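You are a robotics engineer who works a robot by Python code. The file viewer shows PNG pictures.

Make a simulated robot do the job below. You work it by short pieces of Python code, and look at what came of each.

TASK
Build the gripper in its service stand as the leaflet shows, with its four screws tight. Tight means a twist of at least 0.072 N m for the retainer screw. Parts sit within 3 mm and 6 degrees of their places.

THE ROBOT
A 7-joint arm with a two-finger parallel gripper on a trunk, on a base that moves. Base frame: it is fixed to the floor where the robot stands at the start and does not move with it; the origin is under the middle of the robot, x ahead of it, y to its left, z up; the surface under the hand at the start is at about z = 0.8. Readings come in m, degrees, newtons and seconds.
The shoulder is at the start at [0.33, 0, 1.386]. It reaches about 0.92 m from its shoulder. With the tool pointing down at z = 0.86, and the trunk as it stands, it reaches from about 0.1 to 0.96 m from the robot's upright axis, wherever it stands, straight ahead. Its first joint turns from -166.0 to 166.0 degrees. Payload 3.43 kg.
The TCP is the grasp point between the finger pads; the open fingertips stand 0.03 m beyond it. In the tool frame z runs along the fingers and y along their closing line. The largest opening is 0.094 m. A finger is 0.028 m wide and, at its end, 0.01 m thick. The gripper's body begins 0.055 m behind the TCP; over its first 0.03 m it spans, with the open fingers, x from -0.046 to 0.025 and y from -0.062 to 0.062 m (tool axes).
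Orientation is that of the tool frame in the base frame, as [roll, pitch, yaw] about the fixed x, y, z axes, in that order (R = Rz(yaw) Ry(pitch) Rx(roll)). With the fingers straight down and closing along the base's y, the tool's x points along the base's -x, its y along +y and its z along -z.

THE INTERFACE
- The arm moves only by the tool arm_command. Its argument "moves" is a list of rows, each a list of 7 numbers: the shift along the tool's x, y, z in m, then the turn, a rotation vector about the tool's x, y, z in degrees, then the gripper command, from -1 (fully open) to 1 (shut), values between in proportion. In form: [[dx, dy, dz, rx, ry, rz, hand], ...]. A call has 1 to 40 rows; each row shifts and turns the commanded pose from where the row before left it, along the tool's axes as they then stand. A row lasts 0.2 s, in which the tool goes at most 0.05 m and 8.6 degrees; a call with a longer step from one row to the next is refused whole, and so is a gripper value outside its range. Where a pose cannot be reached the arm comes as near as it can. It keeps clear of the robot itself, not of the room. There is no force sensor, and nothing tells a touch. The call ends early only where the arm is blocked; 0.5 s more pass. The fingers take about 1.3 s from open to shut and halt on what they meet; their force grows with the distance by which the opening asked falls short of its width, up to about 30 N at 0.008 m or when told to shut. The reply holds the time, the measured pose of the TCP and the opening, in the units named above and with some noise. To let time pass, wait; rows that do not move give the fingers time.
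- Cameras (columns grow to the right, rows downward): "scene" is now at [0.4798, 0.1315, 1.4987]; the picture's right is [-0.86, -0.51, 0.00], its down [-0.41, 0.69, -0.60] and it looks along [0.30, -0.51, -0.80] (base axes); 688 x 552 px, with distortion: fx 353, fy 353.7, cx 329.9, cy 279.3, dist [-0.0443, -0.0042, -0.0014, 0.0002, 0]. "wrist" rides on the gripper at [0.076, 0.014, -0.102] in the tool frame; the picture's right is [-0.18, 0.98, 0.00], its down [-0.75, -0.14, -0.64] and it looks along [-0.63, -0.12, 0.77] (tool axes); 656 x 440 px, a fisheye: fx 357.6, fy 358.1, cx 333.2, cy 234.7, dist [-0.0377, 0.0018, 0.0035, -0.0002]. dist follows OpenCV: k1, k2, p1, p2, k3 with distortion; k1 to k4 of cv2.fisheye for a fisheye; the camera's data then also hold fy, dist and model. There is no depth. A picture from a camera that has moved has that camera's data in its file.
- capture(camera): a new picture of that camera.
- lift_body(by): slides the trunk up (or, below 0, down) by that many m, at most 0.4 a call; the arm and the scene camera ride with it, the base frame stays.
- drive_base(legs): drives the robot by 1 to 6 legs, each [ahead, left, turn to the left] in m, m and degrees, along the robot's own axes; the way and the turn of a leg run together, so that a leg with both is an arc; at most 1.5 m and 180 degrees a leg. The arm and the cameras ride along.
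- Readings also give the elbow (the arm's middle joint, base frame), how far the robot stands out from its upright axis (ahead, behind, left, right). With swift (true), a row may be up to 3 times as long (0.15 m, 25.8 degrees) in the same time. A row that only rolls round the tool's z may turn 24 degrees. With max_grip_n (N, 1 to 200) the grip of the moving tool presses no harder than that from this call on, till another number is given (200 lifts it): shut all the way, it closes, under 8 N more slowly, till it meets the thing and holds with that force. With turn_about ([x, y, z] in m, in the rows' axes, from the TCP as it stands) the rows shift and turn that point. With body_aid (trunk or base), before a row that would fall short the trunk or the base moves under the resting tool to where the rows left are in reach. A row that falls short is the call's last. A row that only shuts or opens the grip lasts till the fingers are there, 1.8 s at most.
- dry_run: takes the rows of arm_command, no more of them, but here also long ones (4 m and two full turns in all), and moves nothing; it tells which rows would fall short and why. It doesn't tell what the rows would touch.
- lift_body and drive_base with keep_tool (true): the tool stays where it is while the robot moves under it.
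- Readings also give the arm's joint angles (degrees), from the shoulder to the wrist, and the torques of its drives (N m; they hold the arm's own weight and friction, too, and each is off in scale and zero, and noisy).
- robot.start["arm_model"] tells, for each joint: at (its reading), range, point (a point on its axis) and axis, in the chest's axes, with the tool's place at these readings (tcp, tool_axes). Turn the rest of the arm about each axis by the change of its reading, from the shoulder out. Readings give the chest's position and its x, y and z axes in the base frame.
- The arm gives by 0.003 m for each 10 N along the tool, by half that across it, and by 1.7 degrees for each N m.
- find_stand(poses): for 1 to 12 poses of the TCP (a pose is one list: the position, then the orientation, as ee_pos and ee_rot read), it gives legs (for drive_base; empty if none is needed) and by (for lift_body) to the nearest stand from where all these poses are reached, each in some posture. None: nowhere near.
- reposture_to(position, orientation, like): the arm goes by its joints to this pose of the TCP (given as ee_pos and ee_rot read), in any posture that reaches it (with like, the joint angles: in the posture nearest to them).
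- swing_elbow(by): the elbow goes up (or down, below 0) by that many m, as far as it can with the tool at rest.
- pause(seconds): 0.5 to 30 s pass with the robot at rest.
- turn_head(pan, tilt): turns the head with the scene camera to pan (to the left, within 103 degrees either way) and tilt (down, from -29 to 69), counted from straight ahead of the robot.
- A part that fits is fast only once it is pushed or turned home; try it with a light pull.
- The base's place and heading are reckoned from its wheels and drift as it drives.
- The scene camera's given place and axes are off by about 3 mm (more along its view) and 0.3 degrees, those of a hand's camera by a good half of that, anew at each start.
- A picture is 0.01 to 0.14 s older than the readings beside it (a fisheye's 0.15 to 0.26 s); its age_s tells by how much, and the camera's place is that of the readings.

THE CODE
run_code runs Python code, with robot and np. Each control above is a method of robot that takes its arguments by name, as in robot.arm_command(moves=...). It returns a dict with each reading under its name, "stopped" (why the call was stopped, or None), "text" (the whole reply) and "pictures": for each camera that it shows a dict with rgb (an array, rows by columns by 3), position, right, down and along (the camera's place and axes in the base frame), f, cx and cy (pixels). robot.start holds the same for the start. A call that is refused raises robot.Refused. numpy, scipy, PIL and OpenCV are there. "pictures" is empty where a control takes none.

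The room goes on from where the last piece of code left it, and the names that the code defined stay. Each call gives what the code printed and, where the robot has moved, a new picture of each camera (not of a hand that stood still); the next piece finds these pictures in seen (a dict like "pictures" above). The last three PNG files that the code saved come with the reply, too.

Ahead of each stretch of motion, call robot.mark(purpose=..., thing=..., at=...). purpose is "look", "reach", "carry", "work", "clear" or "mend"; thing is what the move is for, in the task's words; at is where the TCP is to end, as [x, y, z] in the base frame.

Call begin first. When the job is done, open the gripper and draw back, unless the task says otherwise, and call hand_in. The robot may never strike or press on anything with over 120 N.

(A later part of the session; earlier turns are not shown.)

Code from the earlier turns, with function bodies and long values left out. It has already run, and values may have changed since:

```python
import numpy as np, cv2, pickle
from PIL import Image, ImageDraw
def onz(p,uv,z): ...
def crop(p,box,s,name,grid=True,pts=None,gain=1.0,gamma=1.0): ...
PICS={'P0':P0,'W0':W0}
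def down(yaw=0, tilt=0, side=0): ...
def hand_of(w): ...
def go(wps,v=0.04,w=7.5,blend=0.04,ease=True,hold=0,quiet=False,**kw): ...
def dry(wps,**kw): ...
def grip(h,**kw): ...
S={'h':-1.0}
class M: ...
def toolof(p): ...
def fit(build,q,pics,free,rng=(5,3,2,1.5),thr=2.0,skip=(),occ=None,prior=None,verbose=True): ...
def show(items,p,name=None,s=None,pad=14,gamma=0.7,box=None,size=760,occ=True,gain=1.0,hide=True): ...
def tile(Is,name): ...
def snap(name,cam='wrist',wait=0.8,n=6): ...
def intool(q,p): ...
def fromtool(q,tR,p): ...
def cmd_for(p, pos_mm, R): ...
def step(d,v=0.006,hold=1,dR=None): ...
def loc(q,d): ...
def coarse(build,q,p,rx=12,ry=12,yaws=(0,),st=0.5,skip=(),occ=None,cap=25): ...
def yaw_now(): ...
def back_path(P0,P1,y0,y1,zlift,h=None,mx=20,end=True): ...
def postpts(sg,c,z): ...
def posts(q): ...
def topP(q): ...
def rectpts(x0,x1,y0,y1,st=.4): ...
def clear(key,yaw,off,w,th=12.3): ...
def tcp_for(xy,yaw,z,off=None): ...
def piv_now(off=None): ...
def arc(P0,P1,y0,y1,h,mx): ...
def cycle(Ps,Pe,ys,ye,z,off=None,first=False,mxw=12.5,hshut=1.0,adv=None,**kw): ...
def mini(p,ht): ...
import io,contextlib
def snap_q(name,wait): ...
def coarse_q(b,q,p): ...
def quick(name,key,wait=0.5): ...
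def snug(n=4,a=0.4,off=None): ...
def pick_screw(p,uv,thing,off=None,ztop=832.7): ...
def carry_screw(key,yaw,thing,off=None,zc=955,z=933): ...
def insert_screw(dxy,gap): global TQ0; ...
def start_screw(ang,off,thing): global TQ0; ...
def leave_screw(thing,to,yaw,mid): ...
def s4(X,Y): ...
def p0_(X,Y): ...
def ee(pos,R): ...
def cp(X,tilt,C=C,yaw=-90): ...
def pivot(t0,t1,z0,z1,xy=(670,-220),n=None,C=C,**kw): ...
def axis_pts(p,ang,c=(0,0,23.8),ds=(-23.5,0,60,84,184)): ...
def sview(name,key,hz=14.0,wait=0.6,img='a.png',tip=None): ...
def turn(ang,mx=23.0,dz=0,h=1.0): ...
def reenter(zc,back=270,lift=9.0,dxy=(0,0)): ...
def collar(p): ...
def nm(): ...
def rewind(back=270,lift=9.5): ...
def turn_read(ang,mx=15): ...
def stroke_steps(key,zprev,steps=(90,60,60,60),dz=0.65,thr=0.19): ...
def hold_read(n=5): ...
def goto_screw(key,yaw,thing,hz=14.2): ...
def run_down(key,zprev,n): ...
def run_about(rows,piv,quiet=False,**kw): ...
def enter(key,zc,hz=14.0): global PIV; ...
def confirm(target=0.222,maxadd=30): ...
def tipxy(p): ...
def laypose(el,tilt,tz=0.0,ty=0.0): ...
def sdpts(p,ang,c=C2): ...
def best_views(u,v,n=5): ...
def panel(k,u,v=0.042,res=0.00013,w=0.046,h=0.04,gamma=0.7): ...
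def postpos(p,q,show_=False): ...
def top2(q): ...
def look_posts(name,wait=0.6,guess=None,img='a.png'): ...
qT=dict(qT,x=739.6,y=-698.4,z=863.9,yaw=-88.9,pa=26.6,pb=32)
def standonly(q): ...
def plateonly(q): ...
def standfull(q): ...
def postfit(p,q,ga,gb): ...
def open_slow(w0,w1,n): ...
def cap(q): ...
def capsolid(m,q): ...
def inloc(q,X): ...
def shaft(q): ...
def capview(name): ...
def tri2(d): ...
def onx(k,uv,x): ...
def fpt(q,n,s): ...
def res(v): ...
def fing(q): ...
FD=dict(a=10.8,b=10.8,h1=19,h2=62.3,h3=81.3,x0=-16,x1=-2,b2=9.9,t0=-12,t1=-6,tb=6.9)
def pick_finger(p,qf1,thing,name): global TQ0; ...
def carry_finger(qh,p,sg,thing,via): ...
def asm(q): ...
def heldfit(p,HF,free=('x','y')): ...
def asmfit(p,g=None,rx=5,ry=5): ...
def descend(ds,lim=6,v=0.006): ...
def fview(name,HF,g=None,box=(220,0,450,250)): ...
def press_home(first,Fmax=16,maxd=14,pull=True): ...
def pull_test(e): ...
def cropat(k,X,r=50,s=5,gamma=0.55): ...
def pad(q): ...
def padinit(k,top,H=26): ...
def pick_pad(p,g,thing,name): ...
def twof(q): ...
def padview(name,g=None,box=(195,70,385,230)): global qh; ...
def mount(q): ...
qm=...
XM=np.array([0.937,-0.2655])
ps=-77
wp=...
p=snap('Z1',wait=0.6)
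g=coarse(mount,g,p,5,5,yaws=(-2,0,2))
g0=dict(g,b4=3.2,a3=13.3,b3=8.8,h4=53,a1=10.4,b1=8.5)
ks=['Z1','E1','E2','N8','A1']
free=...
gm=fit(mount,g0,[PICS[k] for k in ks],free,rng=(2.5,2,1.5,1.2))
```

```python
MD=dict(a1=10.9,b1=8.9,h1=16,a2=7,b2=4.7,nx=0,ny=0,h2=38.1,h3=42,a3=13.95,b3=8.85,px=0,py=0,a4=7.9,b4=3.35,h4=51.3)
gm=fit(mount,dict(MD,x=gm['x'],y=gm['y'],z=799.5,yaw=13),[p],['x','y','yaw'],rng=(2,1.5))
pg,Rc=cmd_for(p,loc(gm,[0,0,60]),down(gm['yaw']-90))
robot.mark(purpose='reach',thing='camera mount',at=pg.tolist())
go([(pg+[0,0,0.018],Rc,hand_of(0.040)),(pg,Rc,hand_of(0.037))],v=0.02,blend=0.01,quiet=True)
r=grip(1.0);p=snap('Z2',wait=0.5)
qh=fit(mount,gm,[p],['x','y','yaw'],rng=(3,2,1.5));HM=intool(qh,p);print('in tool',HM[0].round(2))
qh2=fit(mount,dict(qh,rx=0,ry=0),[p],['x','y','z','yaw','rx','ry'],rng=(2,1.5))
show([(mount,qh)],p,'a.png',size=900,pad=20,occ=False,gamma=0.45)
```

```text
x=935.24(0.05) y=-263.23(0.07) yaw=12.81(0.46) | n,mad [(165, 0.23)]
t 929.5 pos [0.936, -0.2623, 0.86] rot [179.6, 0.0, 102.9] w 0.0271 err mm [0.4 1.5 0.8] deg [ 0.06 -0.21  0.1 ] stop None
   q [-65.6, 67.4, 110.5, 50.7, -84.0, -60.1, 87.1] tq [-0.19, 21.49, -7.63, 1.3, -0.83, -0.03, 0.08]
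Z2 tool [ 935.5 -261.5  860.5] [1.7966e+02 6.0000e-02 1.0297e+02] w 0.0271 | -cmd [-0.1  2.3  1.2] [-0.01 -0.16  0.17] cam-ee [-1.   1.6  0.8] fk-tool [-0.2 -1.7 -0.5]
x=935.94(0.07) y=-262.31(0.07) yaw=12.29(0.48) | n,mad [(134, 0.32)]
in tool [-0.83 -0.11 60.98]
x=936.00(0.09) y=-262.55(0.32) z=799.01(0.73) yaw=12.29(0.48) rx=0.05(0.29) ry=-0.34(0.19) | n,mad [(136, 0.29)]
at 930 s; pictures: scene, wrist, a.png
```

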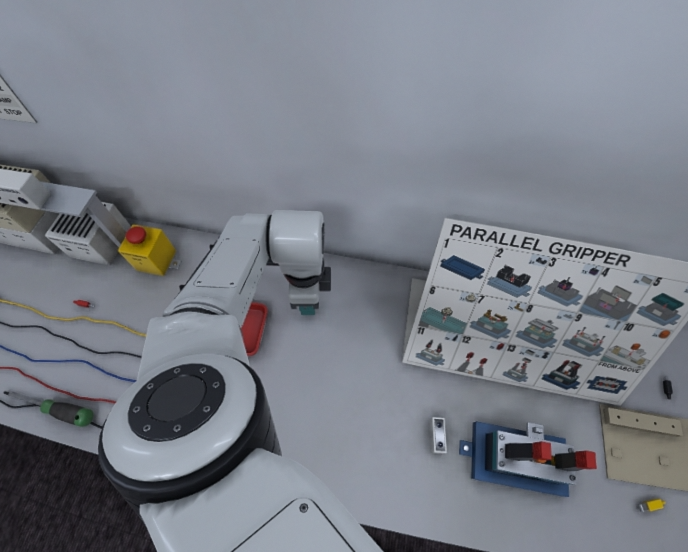

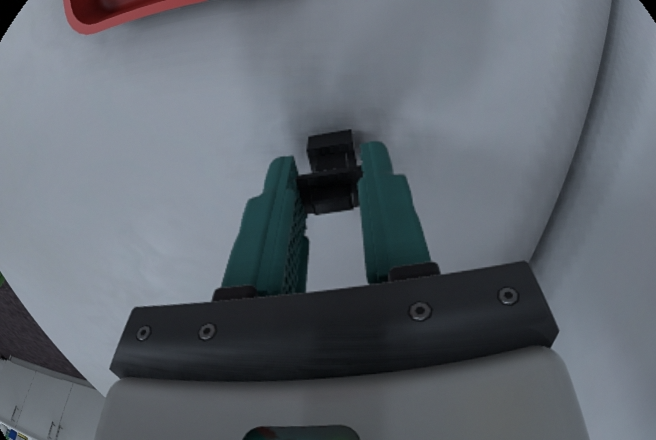

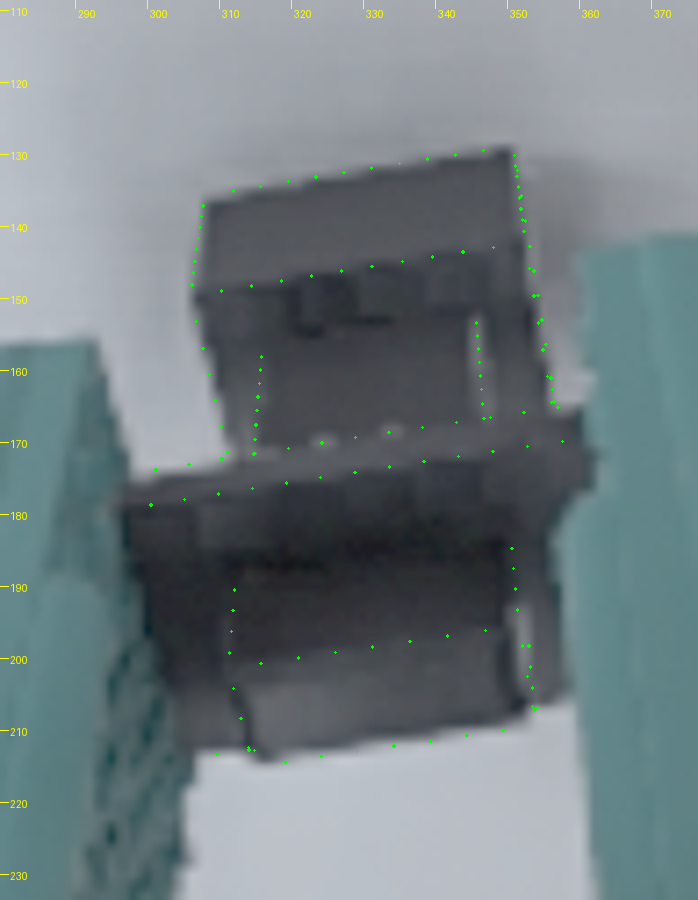

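```python
qT.update(fa=40.6,fb=40.0,fay=-0.2,fby=-0.4,x=738.3,y=-689.2,z=863.3,yaw=-89.6)
X=loc(qT,[0,41.3,25.5]);Rt=down(0.7);pt=(X-Rt@HM[0])/1000+np.array([-0.0005,-0.0012,-0.001])
p0=S['p'].copy()
wp=[(p0+[-0.003,0,0.055],None),((0.81,-0.40,1.0),down(-35)),((0.79,-0.58,1.02),down(-3)),(pt+[0.004,0.003,0.05],Rt),(pt,Rt)]
robot.mark(purpose='carry',thing='camera mount',at=(pt-[0,0,0.019]).tolist())
go(wp,v=0.038,w=8.4,blend=0.03)
def asm2(q):
    m=asm(q)
    for sg,k in((-1,'fa'),(1,'fb')):
        c=sg*(q[k]-9.1);m.solid(c-7.1,c+7.1,-11,11,68.8,93.5)
    return m
def asmfit(p,g=None,rx=5,ry=5):
    g=dict(qT,**(g or {}))
    with contextlib.redirect_stdout(io.StringIO()): q=coarse(asm2,g,p,rx,ry,yaws=(-.6,0,.6),skip=('h',))
    return fit(asm2,q,[p],['x','y','z','yaw'],rng=(2.5,2,1.5),skip=('h',))
def mview(name,box=(220,0,460,230)):
    global qh
    p=snap_q(name,0.55);q=asmfit(p,None,4,4)
    qh=fit(mount,fromtool(dict(qh),HM,p),[p],['x','y'],rng=(2,1.5))
    print('mount in local',inloc(q,[qh['x'],qh['y'],qh['z']]).round(2),round(qh['yaw']-q['yaw'],1),'w',p['width'],'in tool',intool(qh,p)[0].round(2))
    show([(asm2,q),(mount,qh)],p,'a.png',size=1300,box=box,occ=False,gamma=0.5);return p,q
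p,q=mview('Z3')
```

```text
t 933.8 pos [0.7773, -0.6876, 0.9504] rot [-179.8, -0.1, -179.4] w 0.0271 err mm [-1.   2.4  1.6] deg [-0.2  0.1 -0.1] stop None
   q [-47.9, 61.5, 110.3, 116.4, -55.8, -86.4, -74.6] tq [-0.45, 12.22, -8.14, 5.93, -0.91, 0.01, 0.12]
x=738.19(0.07) y=-689.14(0.06) z=863.17(0.23) yaw=-89.64(0.13) | n,mad [(198, 0.23)]
x=778.21(0.06) y=-687.97(0.06) | n,mad [(132, 0.3)]
mount in local [-0.93 40.03 26.26] 179.5 w 0.0271 in tool [-8.600e-01 -6.000e-02  6.098e+01]
at 934 s; pictures: scene, wrist, a.png
```

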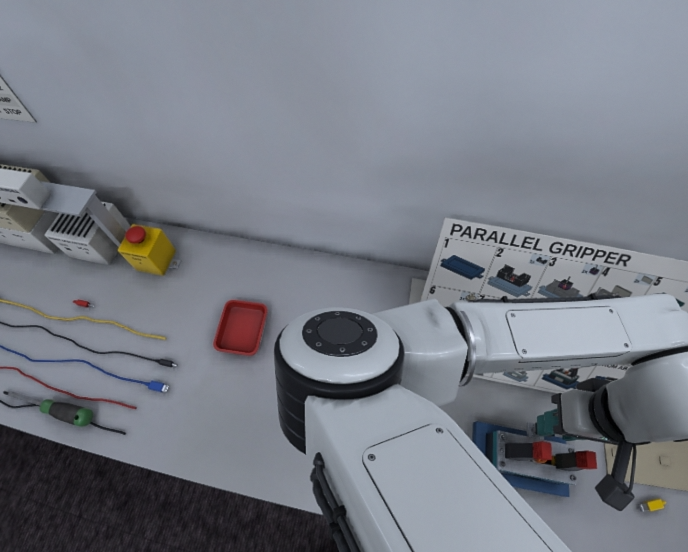

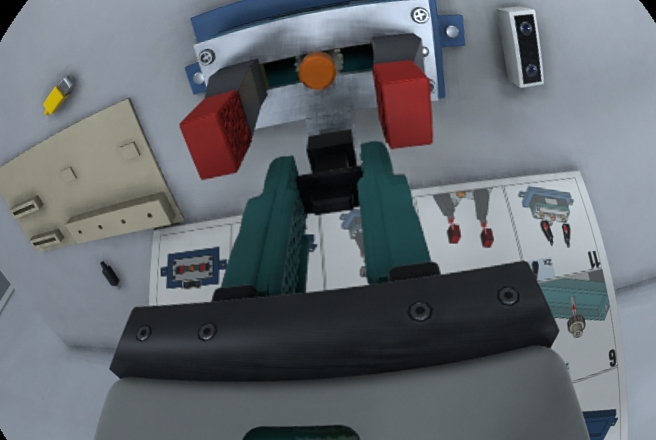

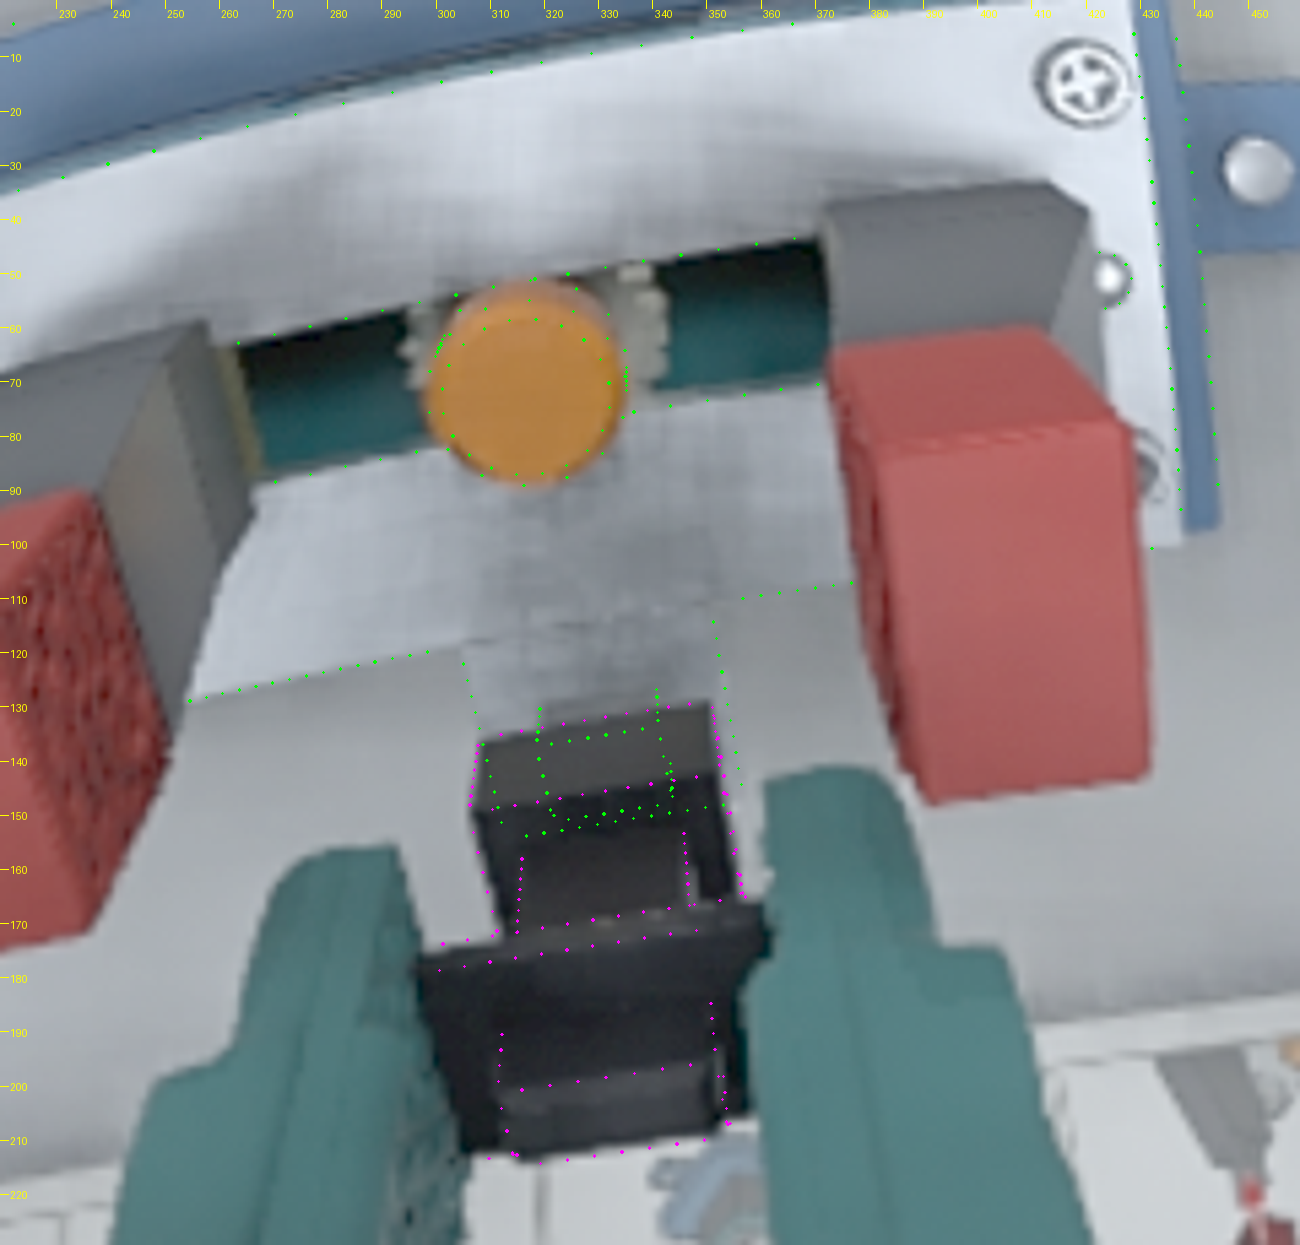

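```python
robot.mark(purpose='work',thing='camera mount',at=(S['p']-[0,0,0.02]).tolist())
step([1.2,-0.9,-6],v=0.006,hold=0)
TQ0=np.array(S['last']['joint torques']);e0=(S['last']['ee_pos'][2]-S['p'][2])*1000
p,q=mview('Z4')
```

```text
cmd [ 779.5 -690.9  942.8] ee-cmd [-0.3  0.4 -0.3] w 0.0271 F [-1.1  2.8 -1.8] M [-0.65 -0.07 -0.07]
x=738.69(0.07) y=-689.61(0.06) z=862.53(0.25) yaw=-89.66(0.12) | n,mad [(209, 0.25)]
x=780.41(0.07) y=-689.97(0.06) | n,mad [(131, 0.3)]
mount in local [ 0.61 41.71 19.52] 179.5 w 0.0271 in tool [-8.600e-01 -3.000e-02  6.098e+01]
at 936 s; pictures: scene, wrist, a.png
```

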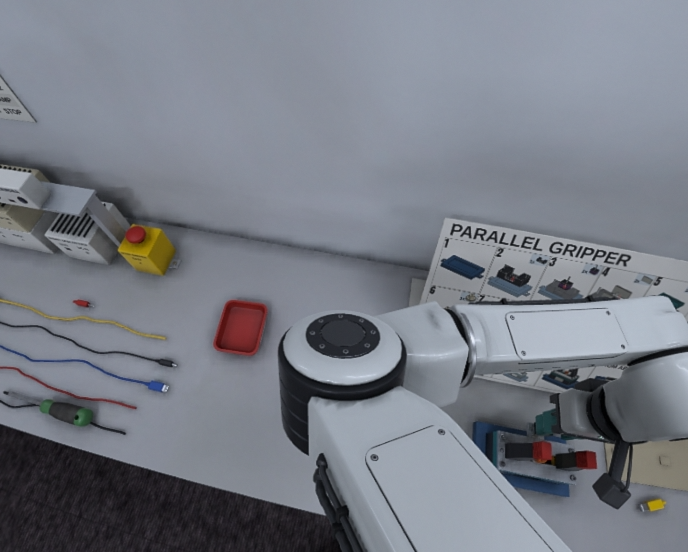

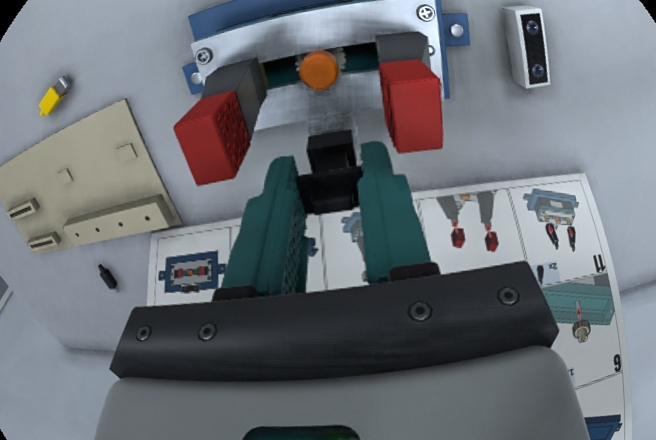

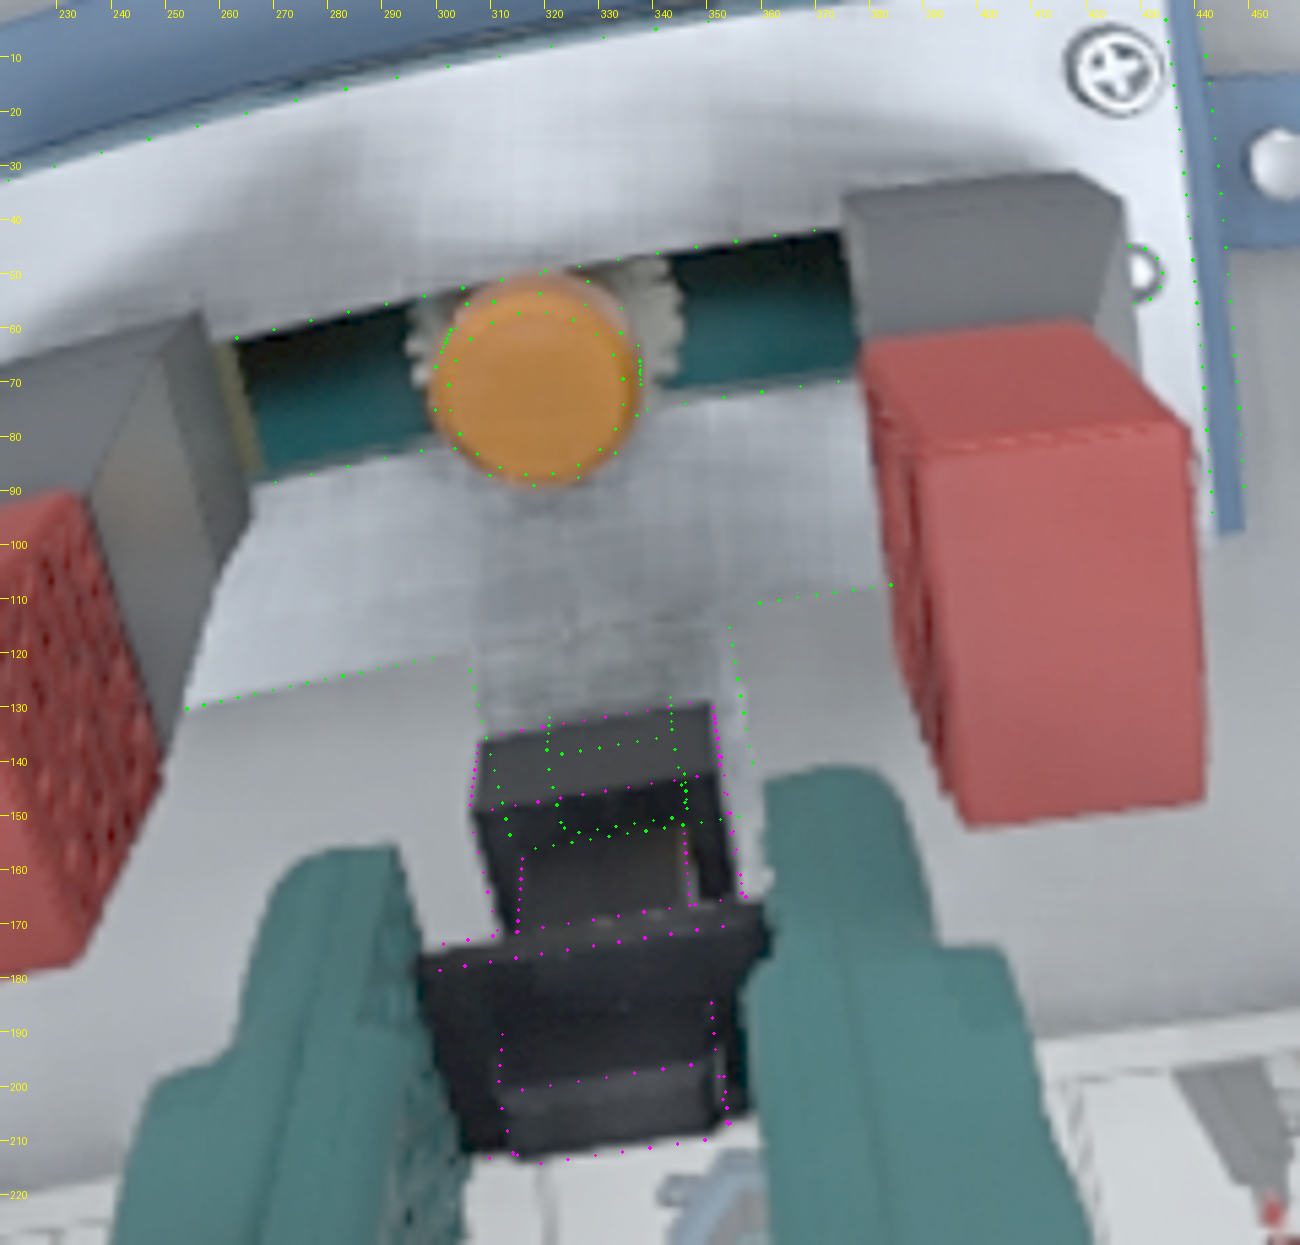

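```python
F,e=step([-0.5,0.5,-3.5],v=0.004,hold=1)
if F[2]<4 and e[2]-e0<2.2:
    F,e=step([0,0,-3],v=0.005,hold=1)
p,q=mview('Z5')
```

```text
cmd [ 779.  -690.4  939.3] ee-cmd [0.5 3.6 1.1] w 0.0271 F [ 0.7 -3.7  0.5] M [0.69 0.14 0.04]
cmd [ 779.  -690.4  936.3] ee-cmd [0.5 1.8 0.7] w 0.0271 F [-0.5  0.3 -0.1] M [-0.12 -0.09 -0.02]
x=738.70(0.07) y=-688.91(0.05) z=863.76(0.21) yaw=-89.63(0.11) | n,mad [(201, 0.25)]
x=780.45(0.06) y=-689.19(0.06) | n,mad [(133, 0.29)]
mount in local [ 0.54 41.75 12.76] 179.5 w 0.0271 in tool [-0.85 -0.07 60.98]
at 937 s; pictures: scene, wrist, a.png
```

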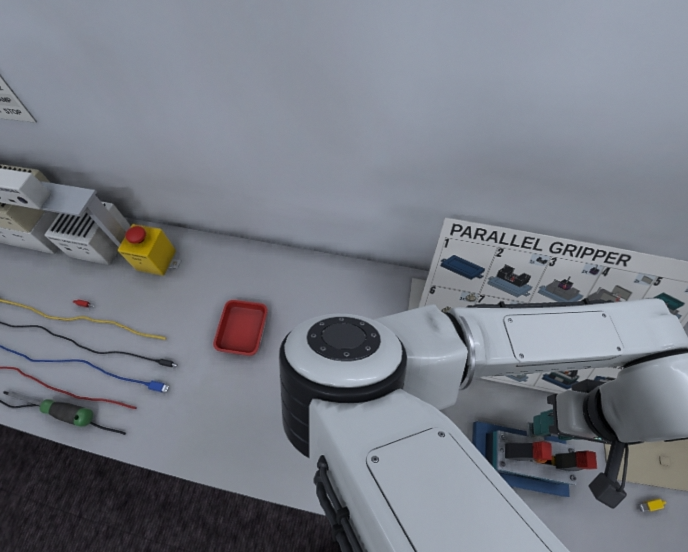

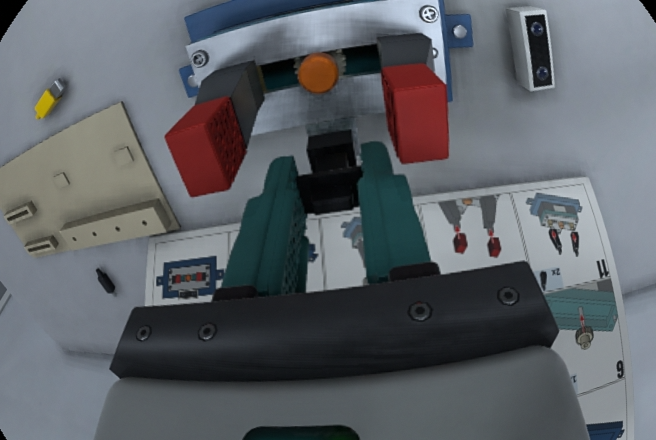

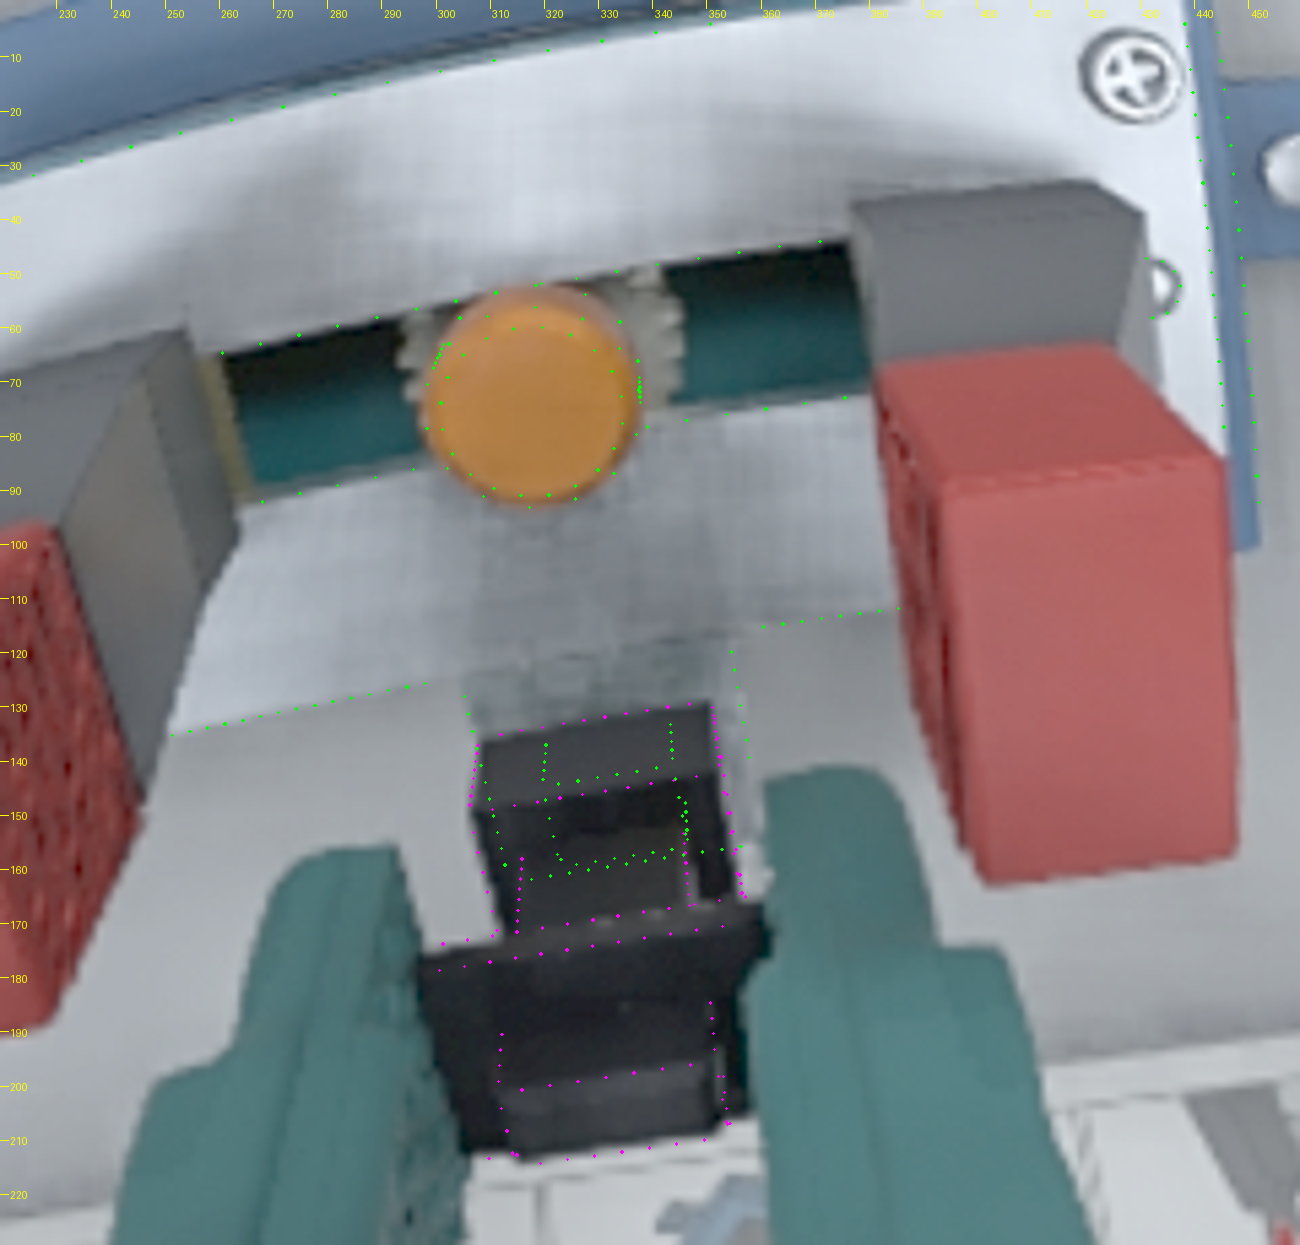

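```python
F,e=step([-0.3,0.3,-6.5],v=0.006,hold=1);e0=0.7
for d in (2,1.5,1.5):
    F,e=step([0,0,-d],v=0.005,hold=1)
    if F[2]>8 or e[2]-e0>3.5: break
p,q=mview('Z6')
qq=fit(asm2,dict(q,rx=0,ry=0),[p],['x','y','z','yaw','rx','ry'],rng=(2,1.5),skip=('h','so'))
qq=fit(asm2,dict(q,rx=0,ry=0),[PICS['Z5']],['x','y','z','yaw','rx','ry'],rng=(3,2,1.5),skip=('h','so'))
```

```text
cmd [ 778.7 -690.1  929.8] ee-cmd [0.  2.5 0.6] w 0.0271 F [-0.3 -2.8  1. ] M [ 0.51 -0.29  0.1 ]
cmd [ 778.7 -690.1  927.8] ee-cmd [1.2 1.8 2. ] w 0.0271 F [-0.5 -3.1  2.1] M [ 0.24 -0.04  0.03]
cmd [ 778.7 -690.1  926.3] ee-cmd [1.2 1.8 3.5] w 0.0271 F [-1.4 -1.6  4.7] M [ 0.13 -0.34  0.05]
cmd [ 778.7 -690.1  924.8] ee-cmd [1.3 1.8 4.9] w 0.0271 F [-1.9 -0.2  9.8] M [-0.07 -0.42  0.05]
x=738.58(0.07) y=-689.25(0.05) z=863.11(0.20) yaw=-89.69(0.12) | n,mad [(193, 0.25)]
x=780.00(0.07) y=-689.32(0.08) | n,mad [(133, 0.3)]
mount in local [ 0.3  41.43  5.4 ] 179.6 w 0.0271 in tool [-0.91 -0.17 60.98]
x=738.50(0.08) y=-689.23(0.05) z=863.09(0.20) yaw=-89.59(0.13) rx=-0.51(0.29) ry=0.14(0.20) | n,mad [(177, 0.23)]
x=738.58(0.08) y=-688.91(0.05) z=863.81(0.20) yaw=-89.53(0.11) rx=-0.76(0.29) ry=0.15(0.20) | n,mad [(194, 0.2)]
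at 940 s; pictures: scene, wrist, a.png
```

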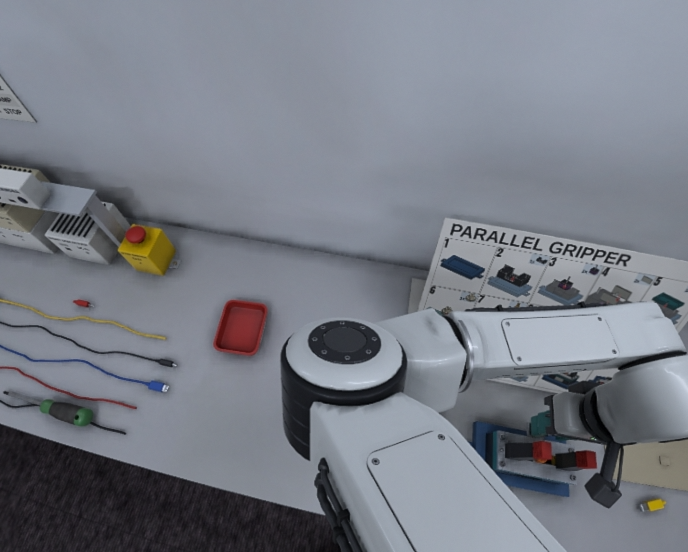

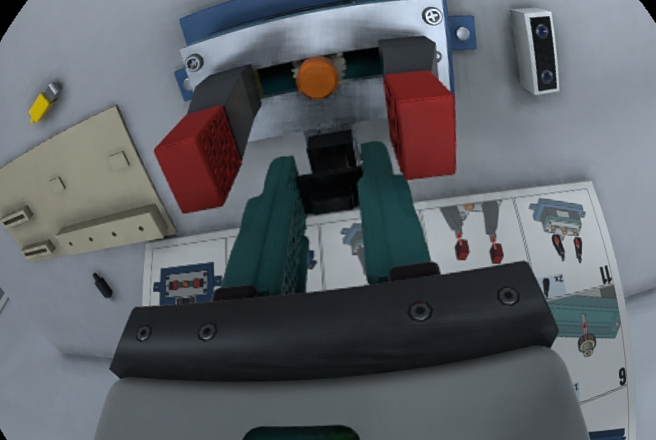

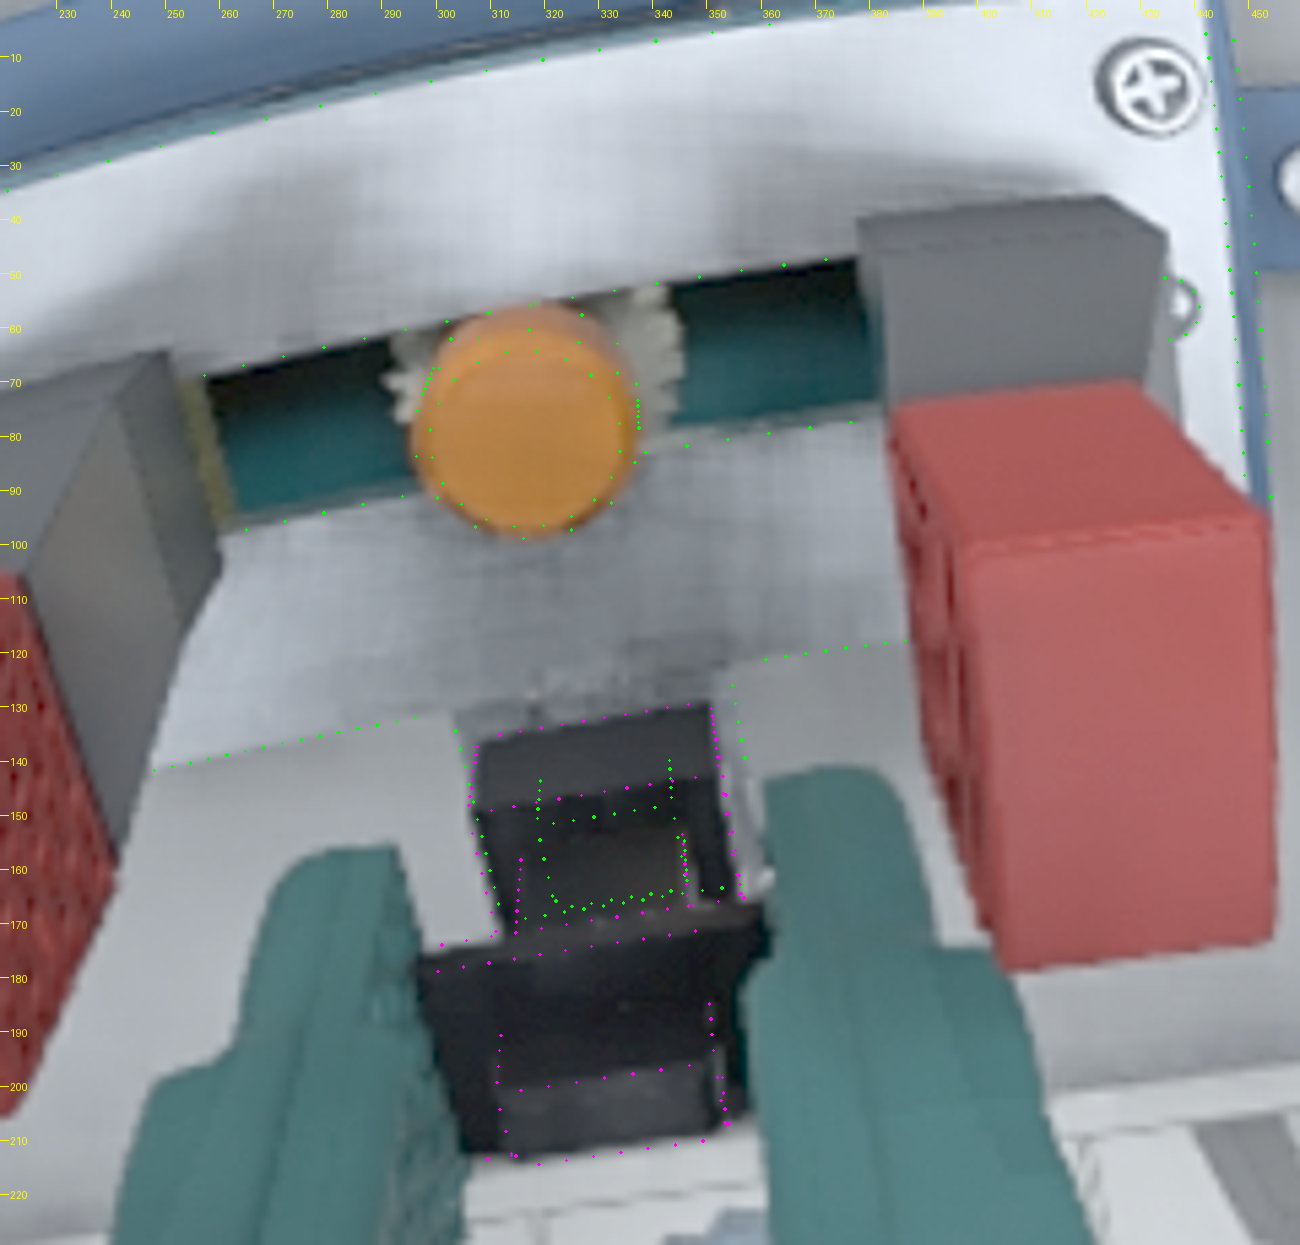

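```python
F,e=step([0,0,-2],v=0.005,hold=1);print('   ee z',S['last']['ee_pos'][2])
F,e=step([0,0,e[2]-0.7+2.0],v=0.008,hold=1);print('   ee z',S['last']['ee_pos'][2])
p,q=mview('Z7')
qq=fit(asm2,dict(q,rx=0,ry=0),[p],['x','y','z','yaw','rx','ry'],rng=(2,1.5),skip=('h','so'))
Is=[]
for k in ('Z6','Z7'):
    crop(PICS[k],(290,110,370,160),9,'/tmp/t.jpg',gamma=0.5);Is.append(Image.open('/tmp/t.jpg').copy())
tile(Is,'a.png')
```

```text
cmd [ 778.7 -690.1  922.8] ee-cmd [1.1 1.7 6.9] w 0.0271 F [ 3.2 -3.6 15.2] M [0.99 0.44 0.02]
   ee z 0.9297
cmd [ 778.7 -690.1  931. ] ee-cmd [-0.1  0.2 -0.9] w 0.0271 F [ 1.2 -2.9 -7.4] M [0.62 0.15 0.03]
   ee z 0.9301
x=738.61(0.07) y=-690.22(0.05) z=863.66(0.22) yaw=-89.43(0.11) | n,mad [(199, 0.25)]
x=779.89(0.08) y=-690.24(0.07) | n,mad [(133, 0.33)]
mount in local [ 0.43 41.27  5.74] 179.4 w 0.0271 in tool [-0.93 -0.13 60.98]
x=738.68(0.08) y=-690.23(0.05) z=863.55(0.19) yaw=-89.50(0.12) rx=0.23(0.32) ry=0.12(0.18) | n,mad [(178, 0.21)]
at 942 s; pictures: scene, wrist, a.png
```

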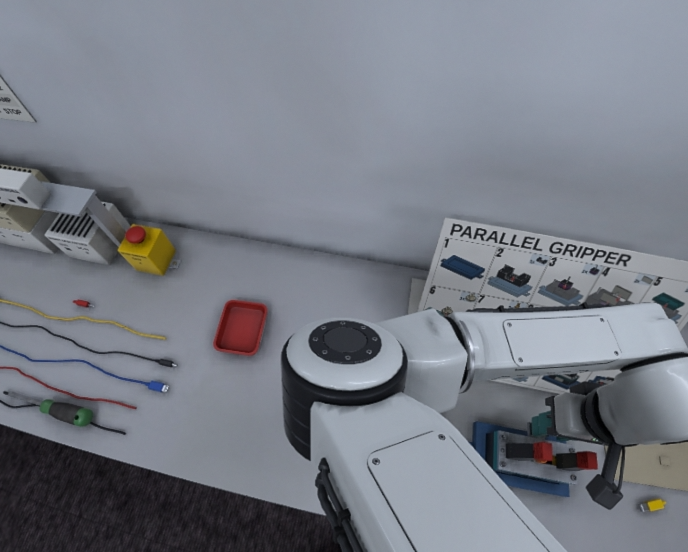

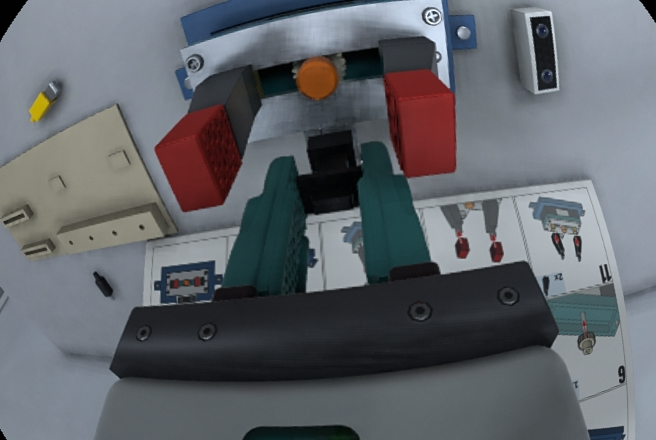

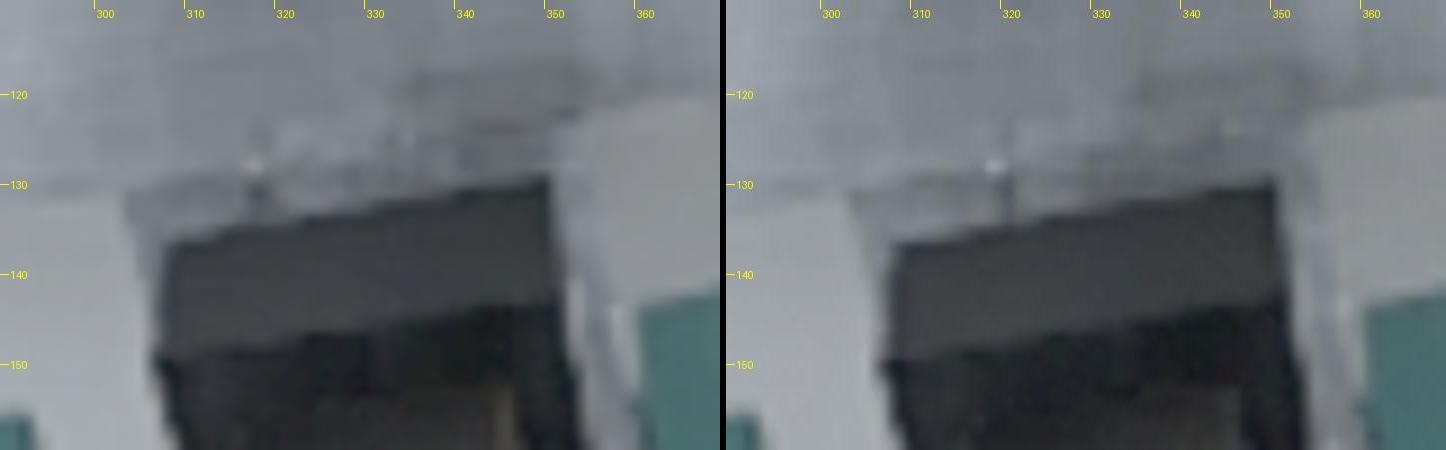

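```python
step([0,0,-2.0],v=0.005,hold=0)
robot.mark(purpose='clear',thing='camera mount',at=(S['p']+[0,0,0.05]).tolist())
grip(hand_of(0.044))
go([(S['p']+[0.001,0,0.05],None)],v=0.022,quiet=True)
p=snap_q('Z8',0.5);q=asmfit(p,None,3,3)
X=loc(q,[0.3,41.2,6]);gmm=fit(mount,dict(MD,x=X[0],y=X[1],z=X[2],yaw=q['yaw']),[p],['x','y','yaw'],rng=(2,1.5));print(inloc(q,[gmm['x'],gmm['y'],gmm['z']]).round(2))
show([(asm2,q),(mount,gmm)],p,'a.png',size=1100,box=(220,0,460,200),occ=False,gamma=0.5)
# finger pose in the tool frame while the pad was held
def fing_in_tool(k,sg,fa):
    pp=PICS[k]
    with contextlib.redirect_stdout(io.StringIO()):
        qa_=asmfit(pp,dict(x=738.8,y=-689,fa=fa),3,3)
        X=loc(qa_,[sg*fa,-0.2,6.5]);g=fit(fing,dict(FD,x=X[0],y=X[1],z=X[2],yaw=qa_['yaw']+(0 if sg>0 else 180),rx=0,ry=0),[pp],['x','y','z'],rng=(2,1.5),skip=('tt','tv','ft'))
    t,R=toolof(pp);Y=loc(g,[-9,0,62.3]);return (R.T@(Y-t*1000)).round(2),inloc(qa_,[g['x'],g['y'],g['z']]).round(2)
for k,sg,fa in(('X8',-1,40.2),('X9',-1,41),('X10',-1,40.8),('X11',-1,40.8),('X12',-1,40.8),('Y6',1,40),('Y7',1,40)): print(k,*fing_in_tool(k,sg,fa))
```

```text
cmd [ 778.7 -690.1  929. ] ee-cmd [1.2 0.8 2.3] w 0.0271 F [0.5 0.3 1.1] M [-0.06  0.03  0.07]
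t 943.8 pos [0.7801, -0.6893, 0.9308] rot [-180.0, -0.1, -179.4] w 0.0438 err mm [1.4 0.8 1.8] deg [-0.   0.1 -0.1] stop None
   q [-47.7, 59.9, 111.6, 113.8, -54.0, -84.9, -73.5] tq [0.16, 11.95, -8.19, 5.82, -1.01, -0.04, 0.08]
x=739.28(0.09) y=-689.46(0.06) z=863.22(0.25) yaw=-89.36(0.12) | n,mad [(229, 0.27)]
x=780.49(0.08) y=-689.28(0.06) yaw=-89.87(0.50) | n,mad [(160, 0.25)]
[ 0.29 41.21  6.  ]
X8 [ 2.07  0.13 34.14] [-40.17  -1.24   9.98]
X9 [ 1.53  0.53 39.61] [-41.11  -0.59   8.42]
X10 [ 1.15  0.9  34.6 ] [-40.85  -0.92   9.35]
X11 [ 1.22  0.84 34.54] [-40.82  -1.04   9.7 ]
X12 [ 1.25  0.62 36.25] [-40.89  -0.73   8.75]
Y6 [ 0.68  0.51 37.5 ] [39.9  -0.62  6.86]
Y7 [ 1.71  0.4  38.2 ] [39.74 -0.9   8.51]
at 946 s; pictures: scene, wrist, a.png
```

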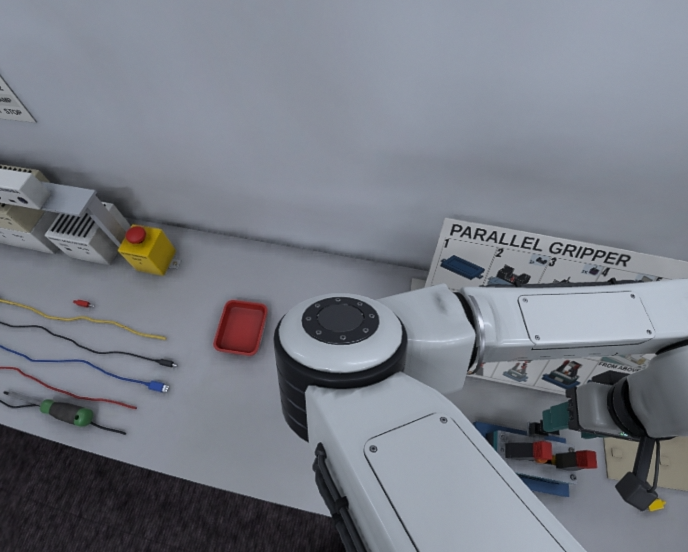

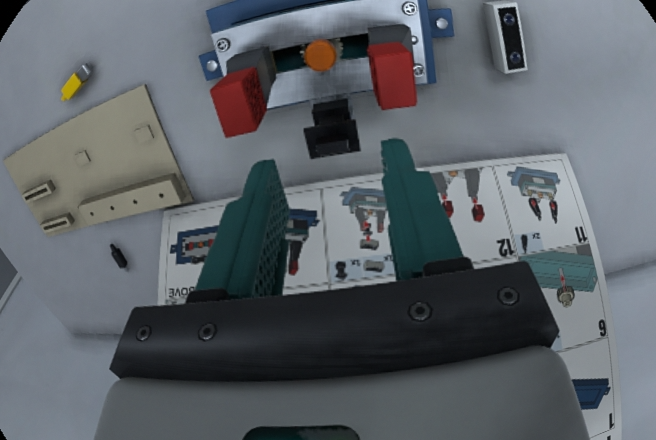

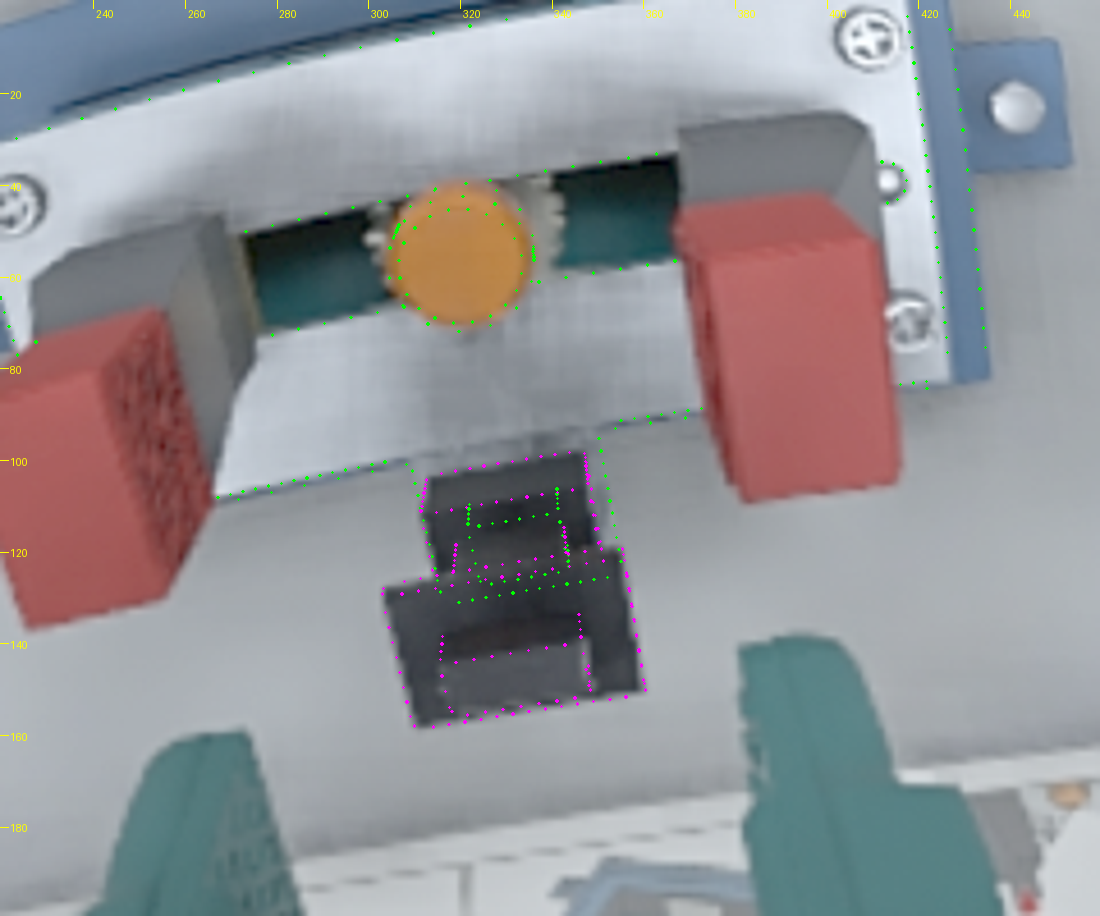

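```python
def wcam(q):
    m=M();m.box(-q['a'],q['a'],-q['b'],q['b'],0,q['H'])
    m.rect(-q['fa'],q['fa'],-q['fb'],q['fb'],q['H']+0.3,tag='face');return m
print((onz(PICS['Z8'],np.array([[497,8],[518,3],[527,67],[505,72]]),0.8215)*1000).round(1))
g=dict(x=747,y=-553,z=799.5,yaw=0,a=28,b=10,H=22,fa=25,fb=7)
Is=[]
for k in ['X1','X2','Y1','X3','Z3','W7b']:
    crop_=cropat(k,[0.747,-0.553,0.81],55,3,gamma=0.8);Is.append(crop_)
tile(Is,'a.png')
```

```text
[[ 723.3 -554.8  821.5]
 [ 718.2 -535.9  821.5]
 [ 772.5 -528.8  821.5]
 [ 776.8 -549.7  821.5]]
at 946 s; pictures: none, as the robot has not moved
```

```python
g=dict(x=747.7,y=-542.3,z=799.5,yaw=6.5,a=27.5,b=10,H=22,fa=24.5,fb=7)
ks=['X1','X2','Y1','Z3','W7b']
for k in ks:
    with contextlib.redirect_stdout(io.StringIO()): gg=coarse(wcam,g,PICS[k],5,5,yaws=(0,))
    g[k+'_x']=gg['x']-g['x'];g[k+'_y']=gg['y']-g['y'];g[k+'_z']=0
gw=fit(wcam,g,[PICS[k] for k in ks],['yaw','a','b','H','fa','fb']+[k+s for k in ks for s in('_x','_y')],rng=(4,3,2,1.5))
tile([show([(wcam,gw)],PICS[k],None,size=520,pad=6,occ=False,gamma=0.8) for k in ks],'a.png')
tile([show([(wcam,dict(gw,Z8_x=0,Z8_y=0,Z8_z=0))],PICS['Z8'],None,size=520,pad=6,occ=False,gamma=0.8),panel('G3',.378,w=0.04)],'b.png')
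```

```text
yaw=8.30(0.14) a=27.57(0.09) b=9.57(0.06) H=22.64(0.17) fa=24.60(0.11) fb=8.02(0.07) X1_x=-1.25(0.22) X1_y=-1.66(0.08) X2_x=0.32(0.20) X2_y=-2.08(0.08) Y1_x=-0.93(0.12) Y1_y=-3.63(0.19) Z3_x=1.26(0.14) Z3_y=-1.62(0.14) W7b_x=3.31(0.17) W7b_y=-4.56(0.17) | n,mad [(142, 0.22), (137, 0.26), (168, 0.24), (159, 0.38), (160, 0.37)]
at 946 s; pictures: a.png, b.png
```

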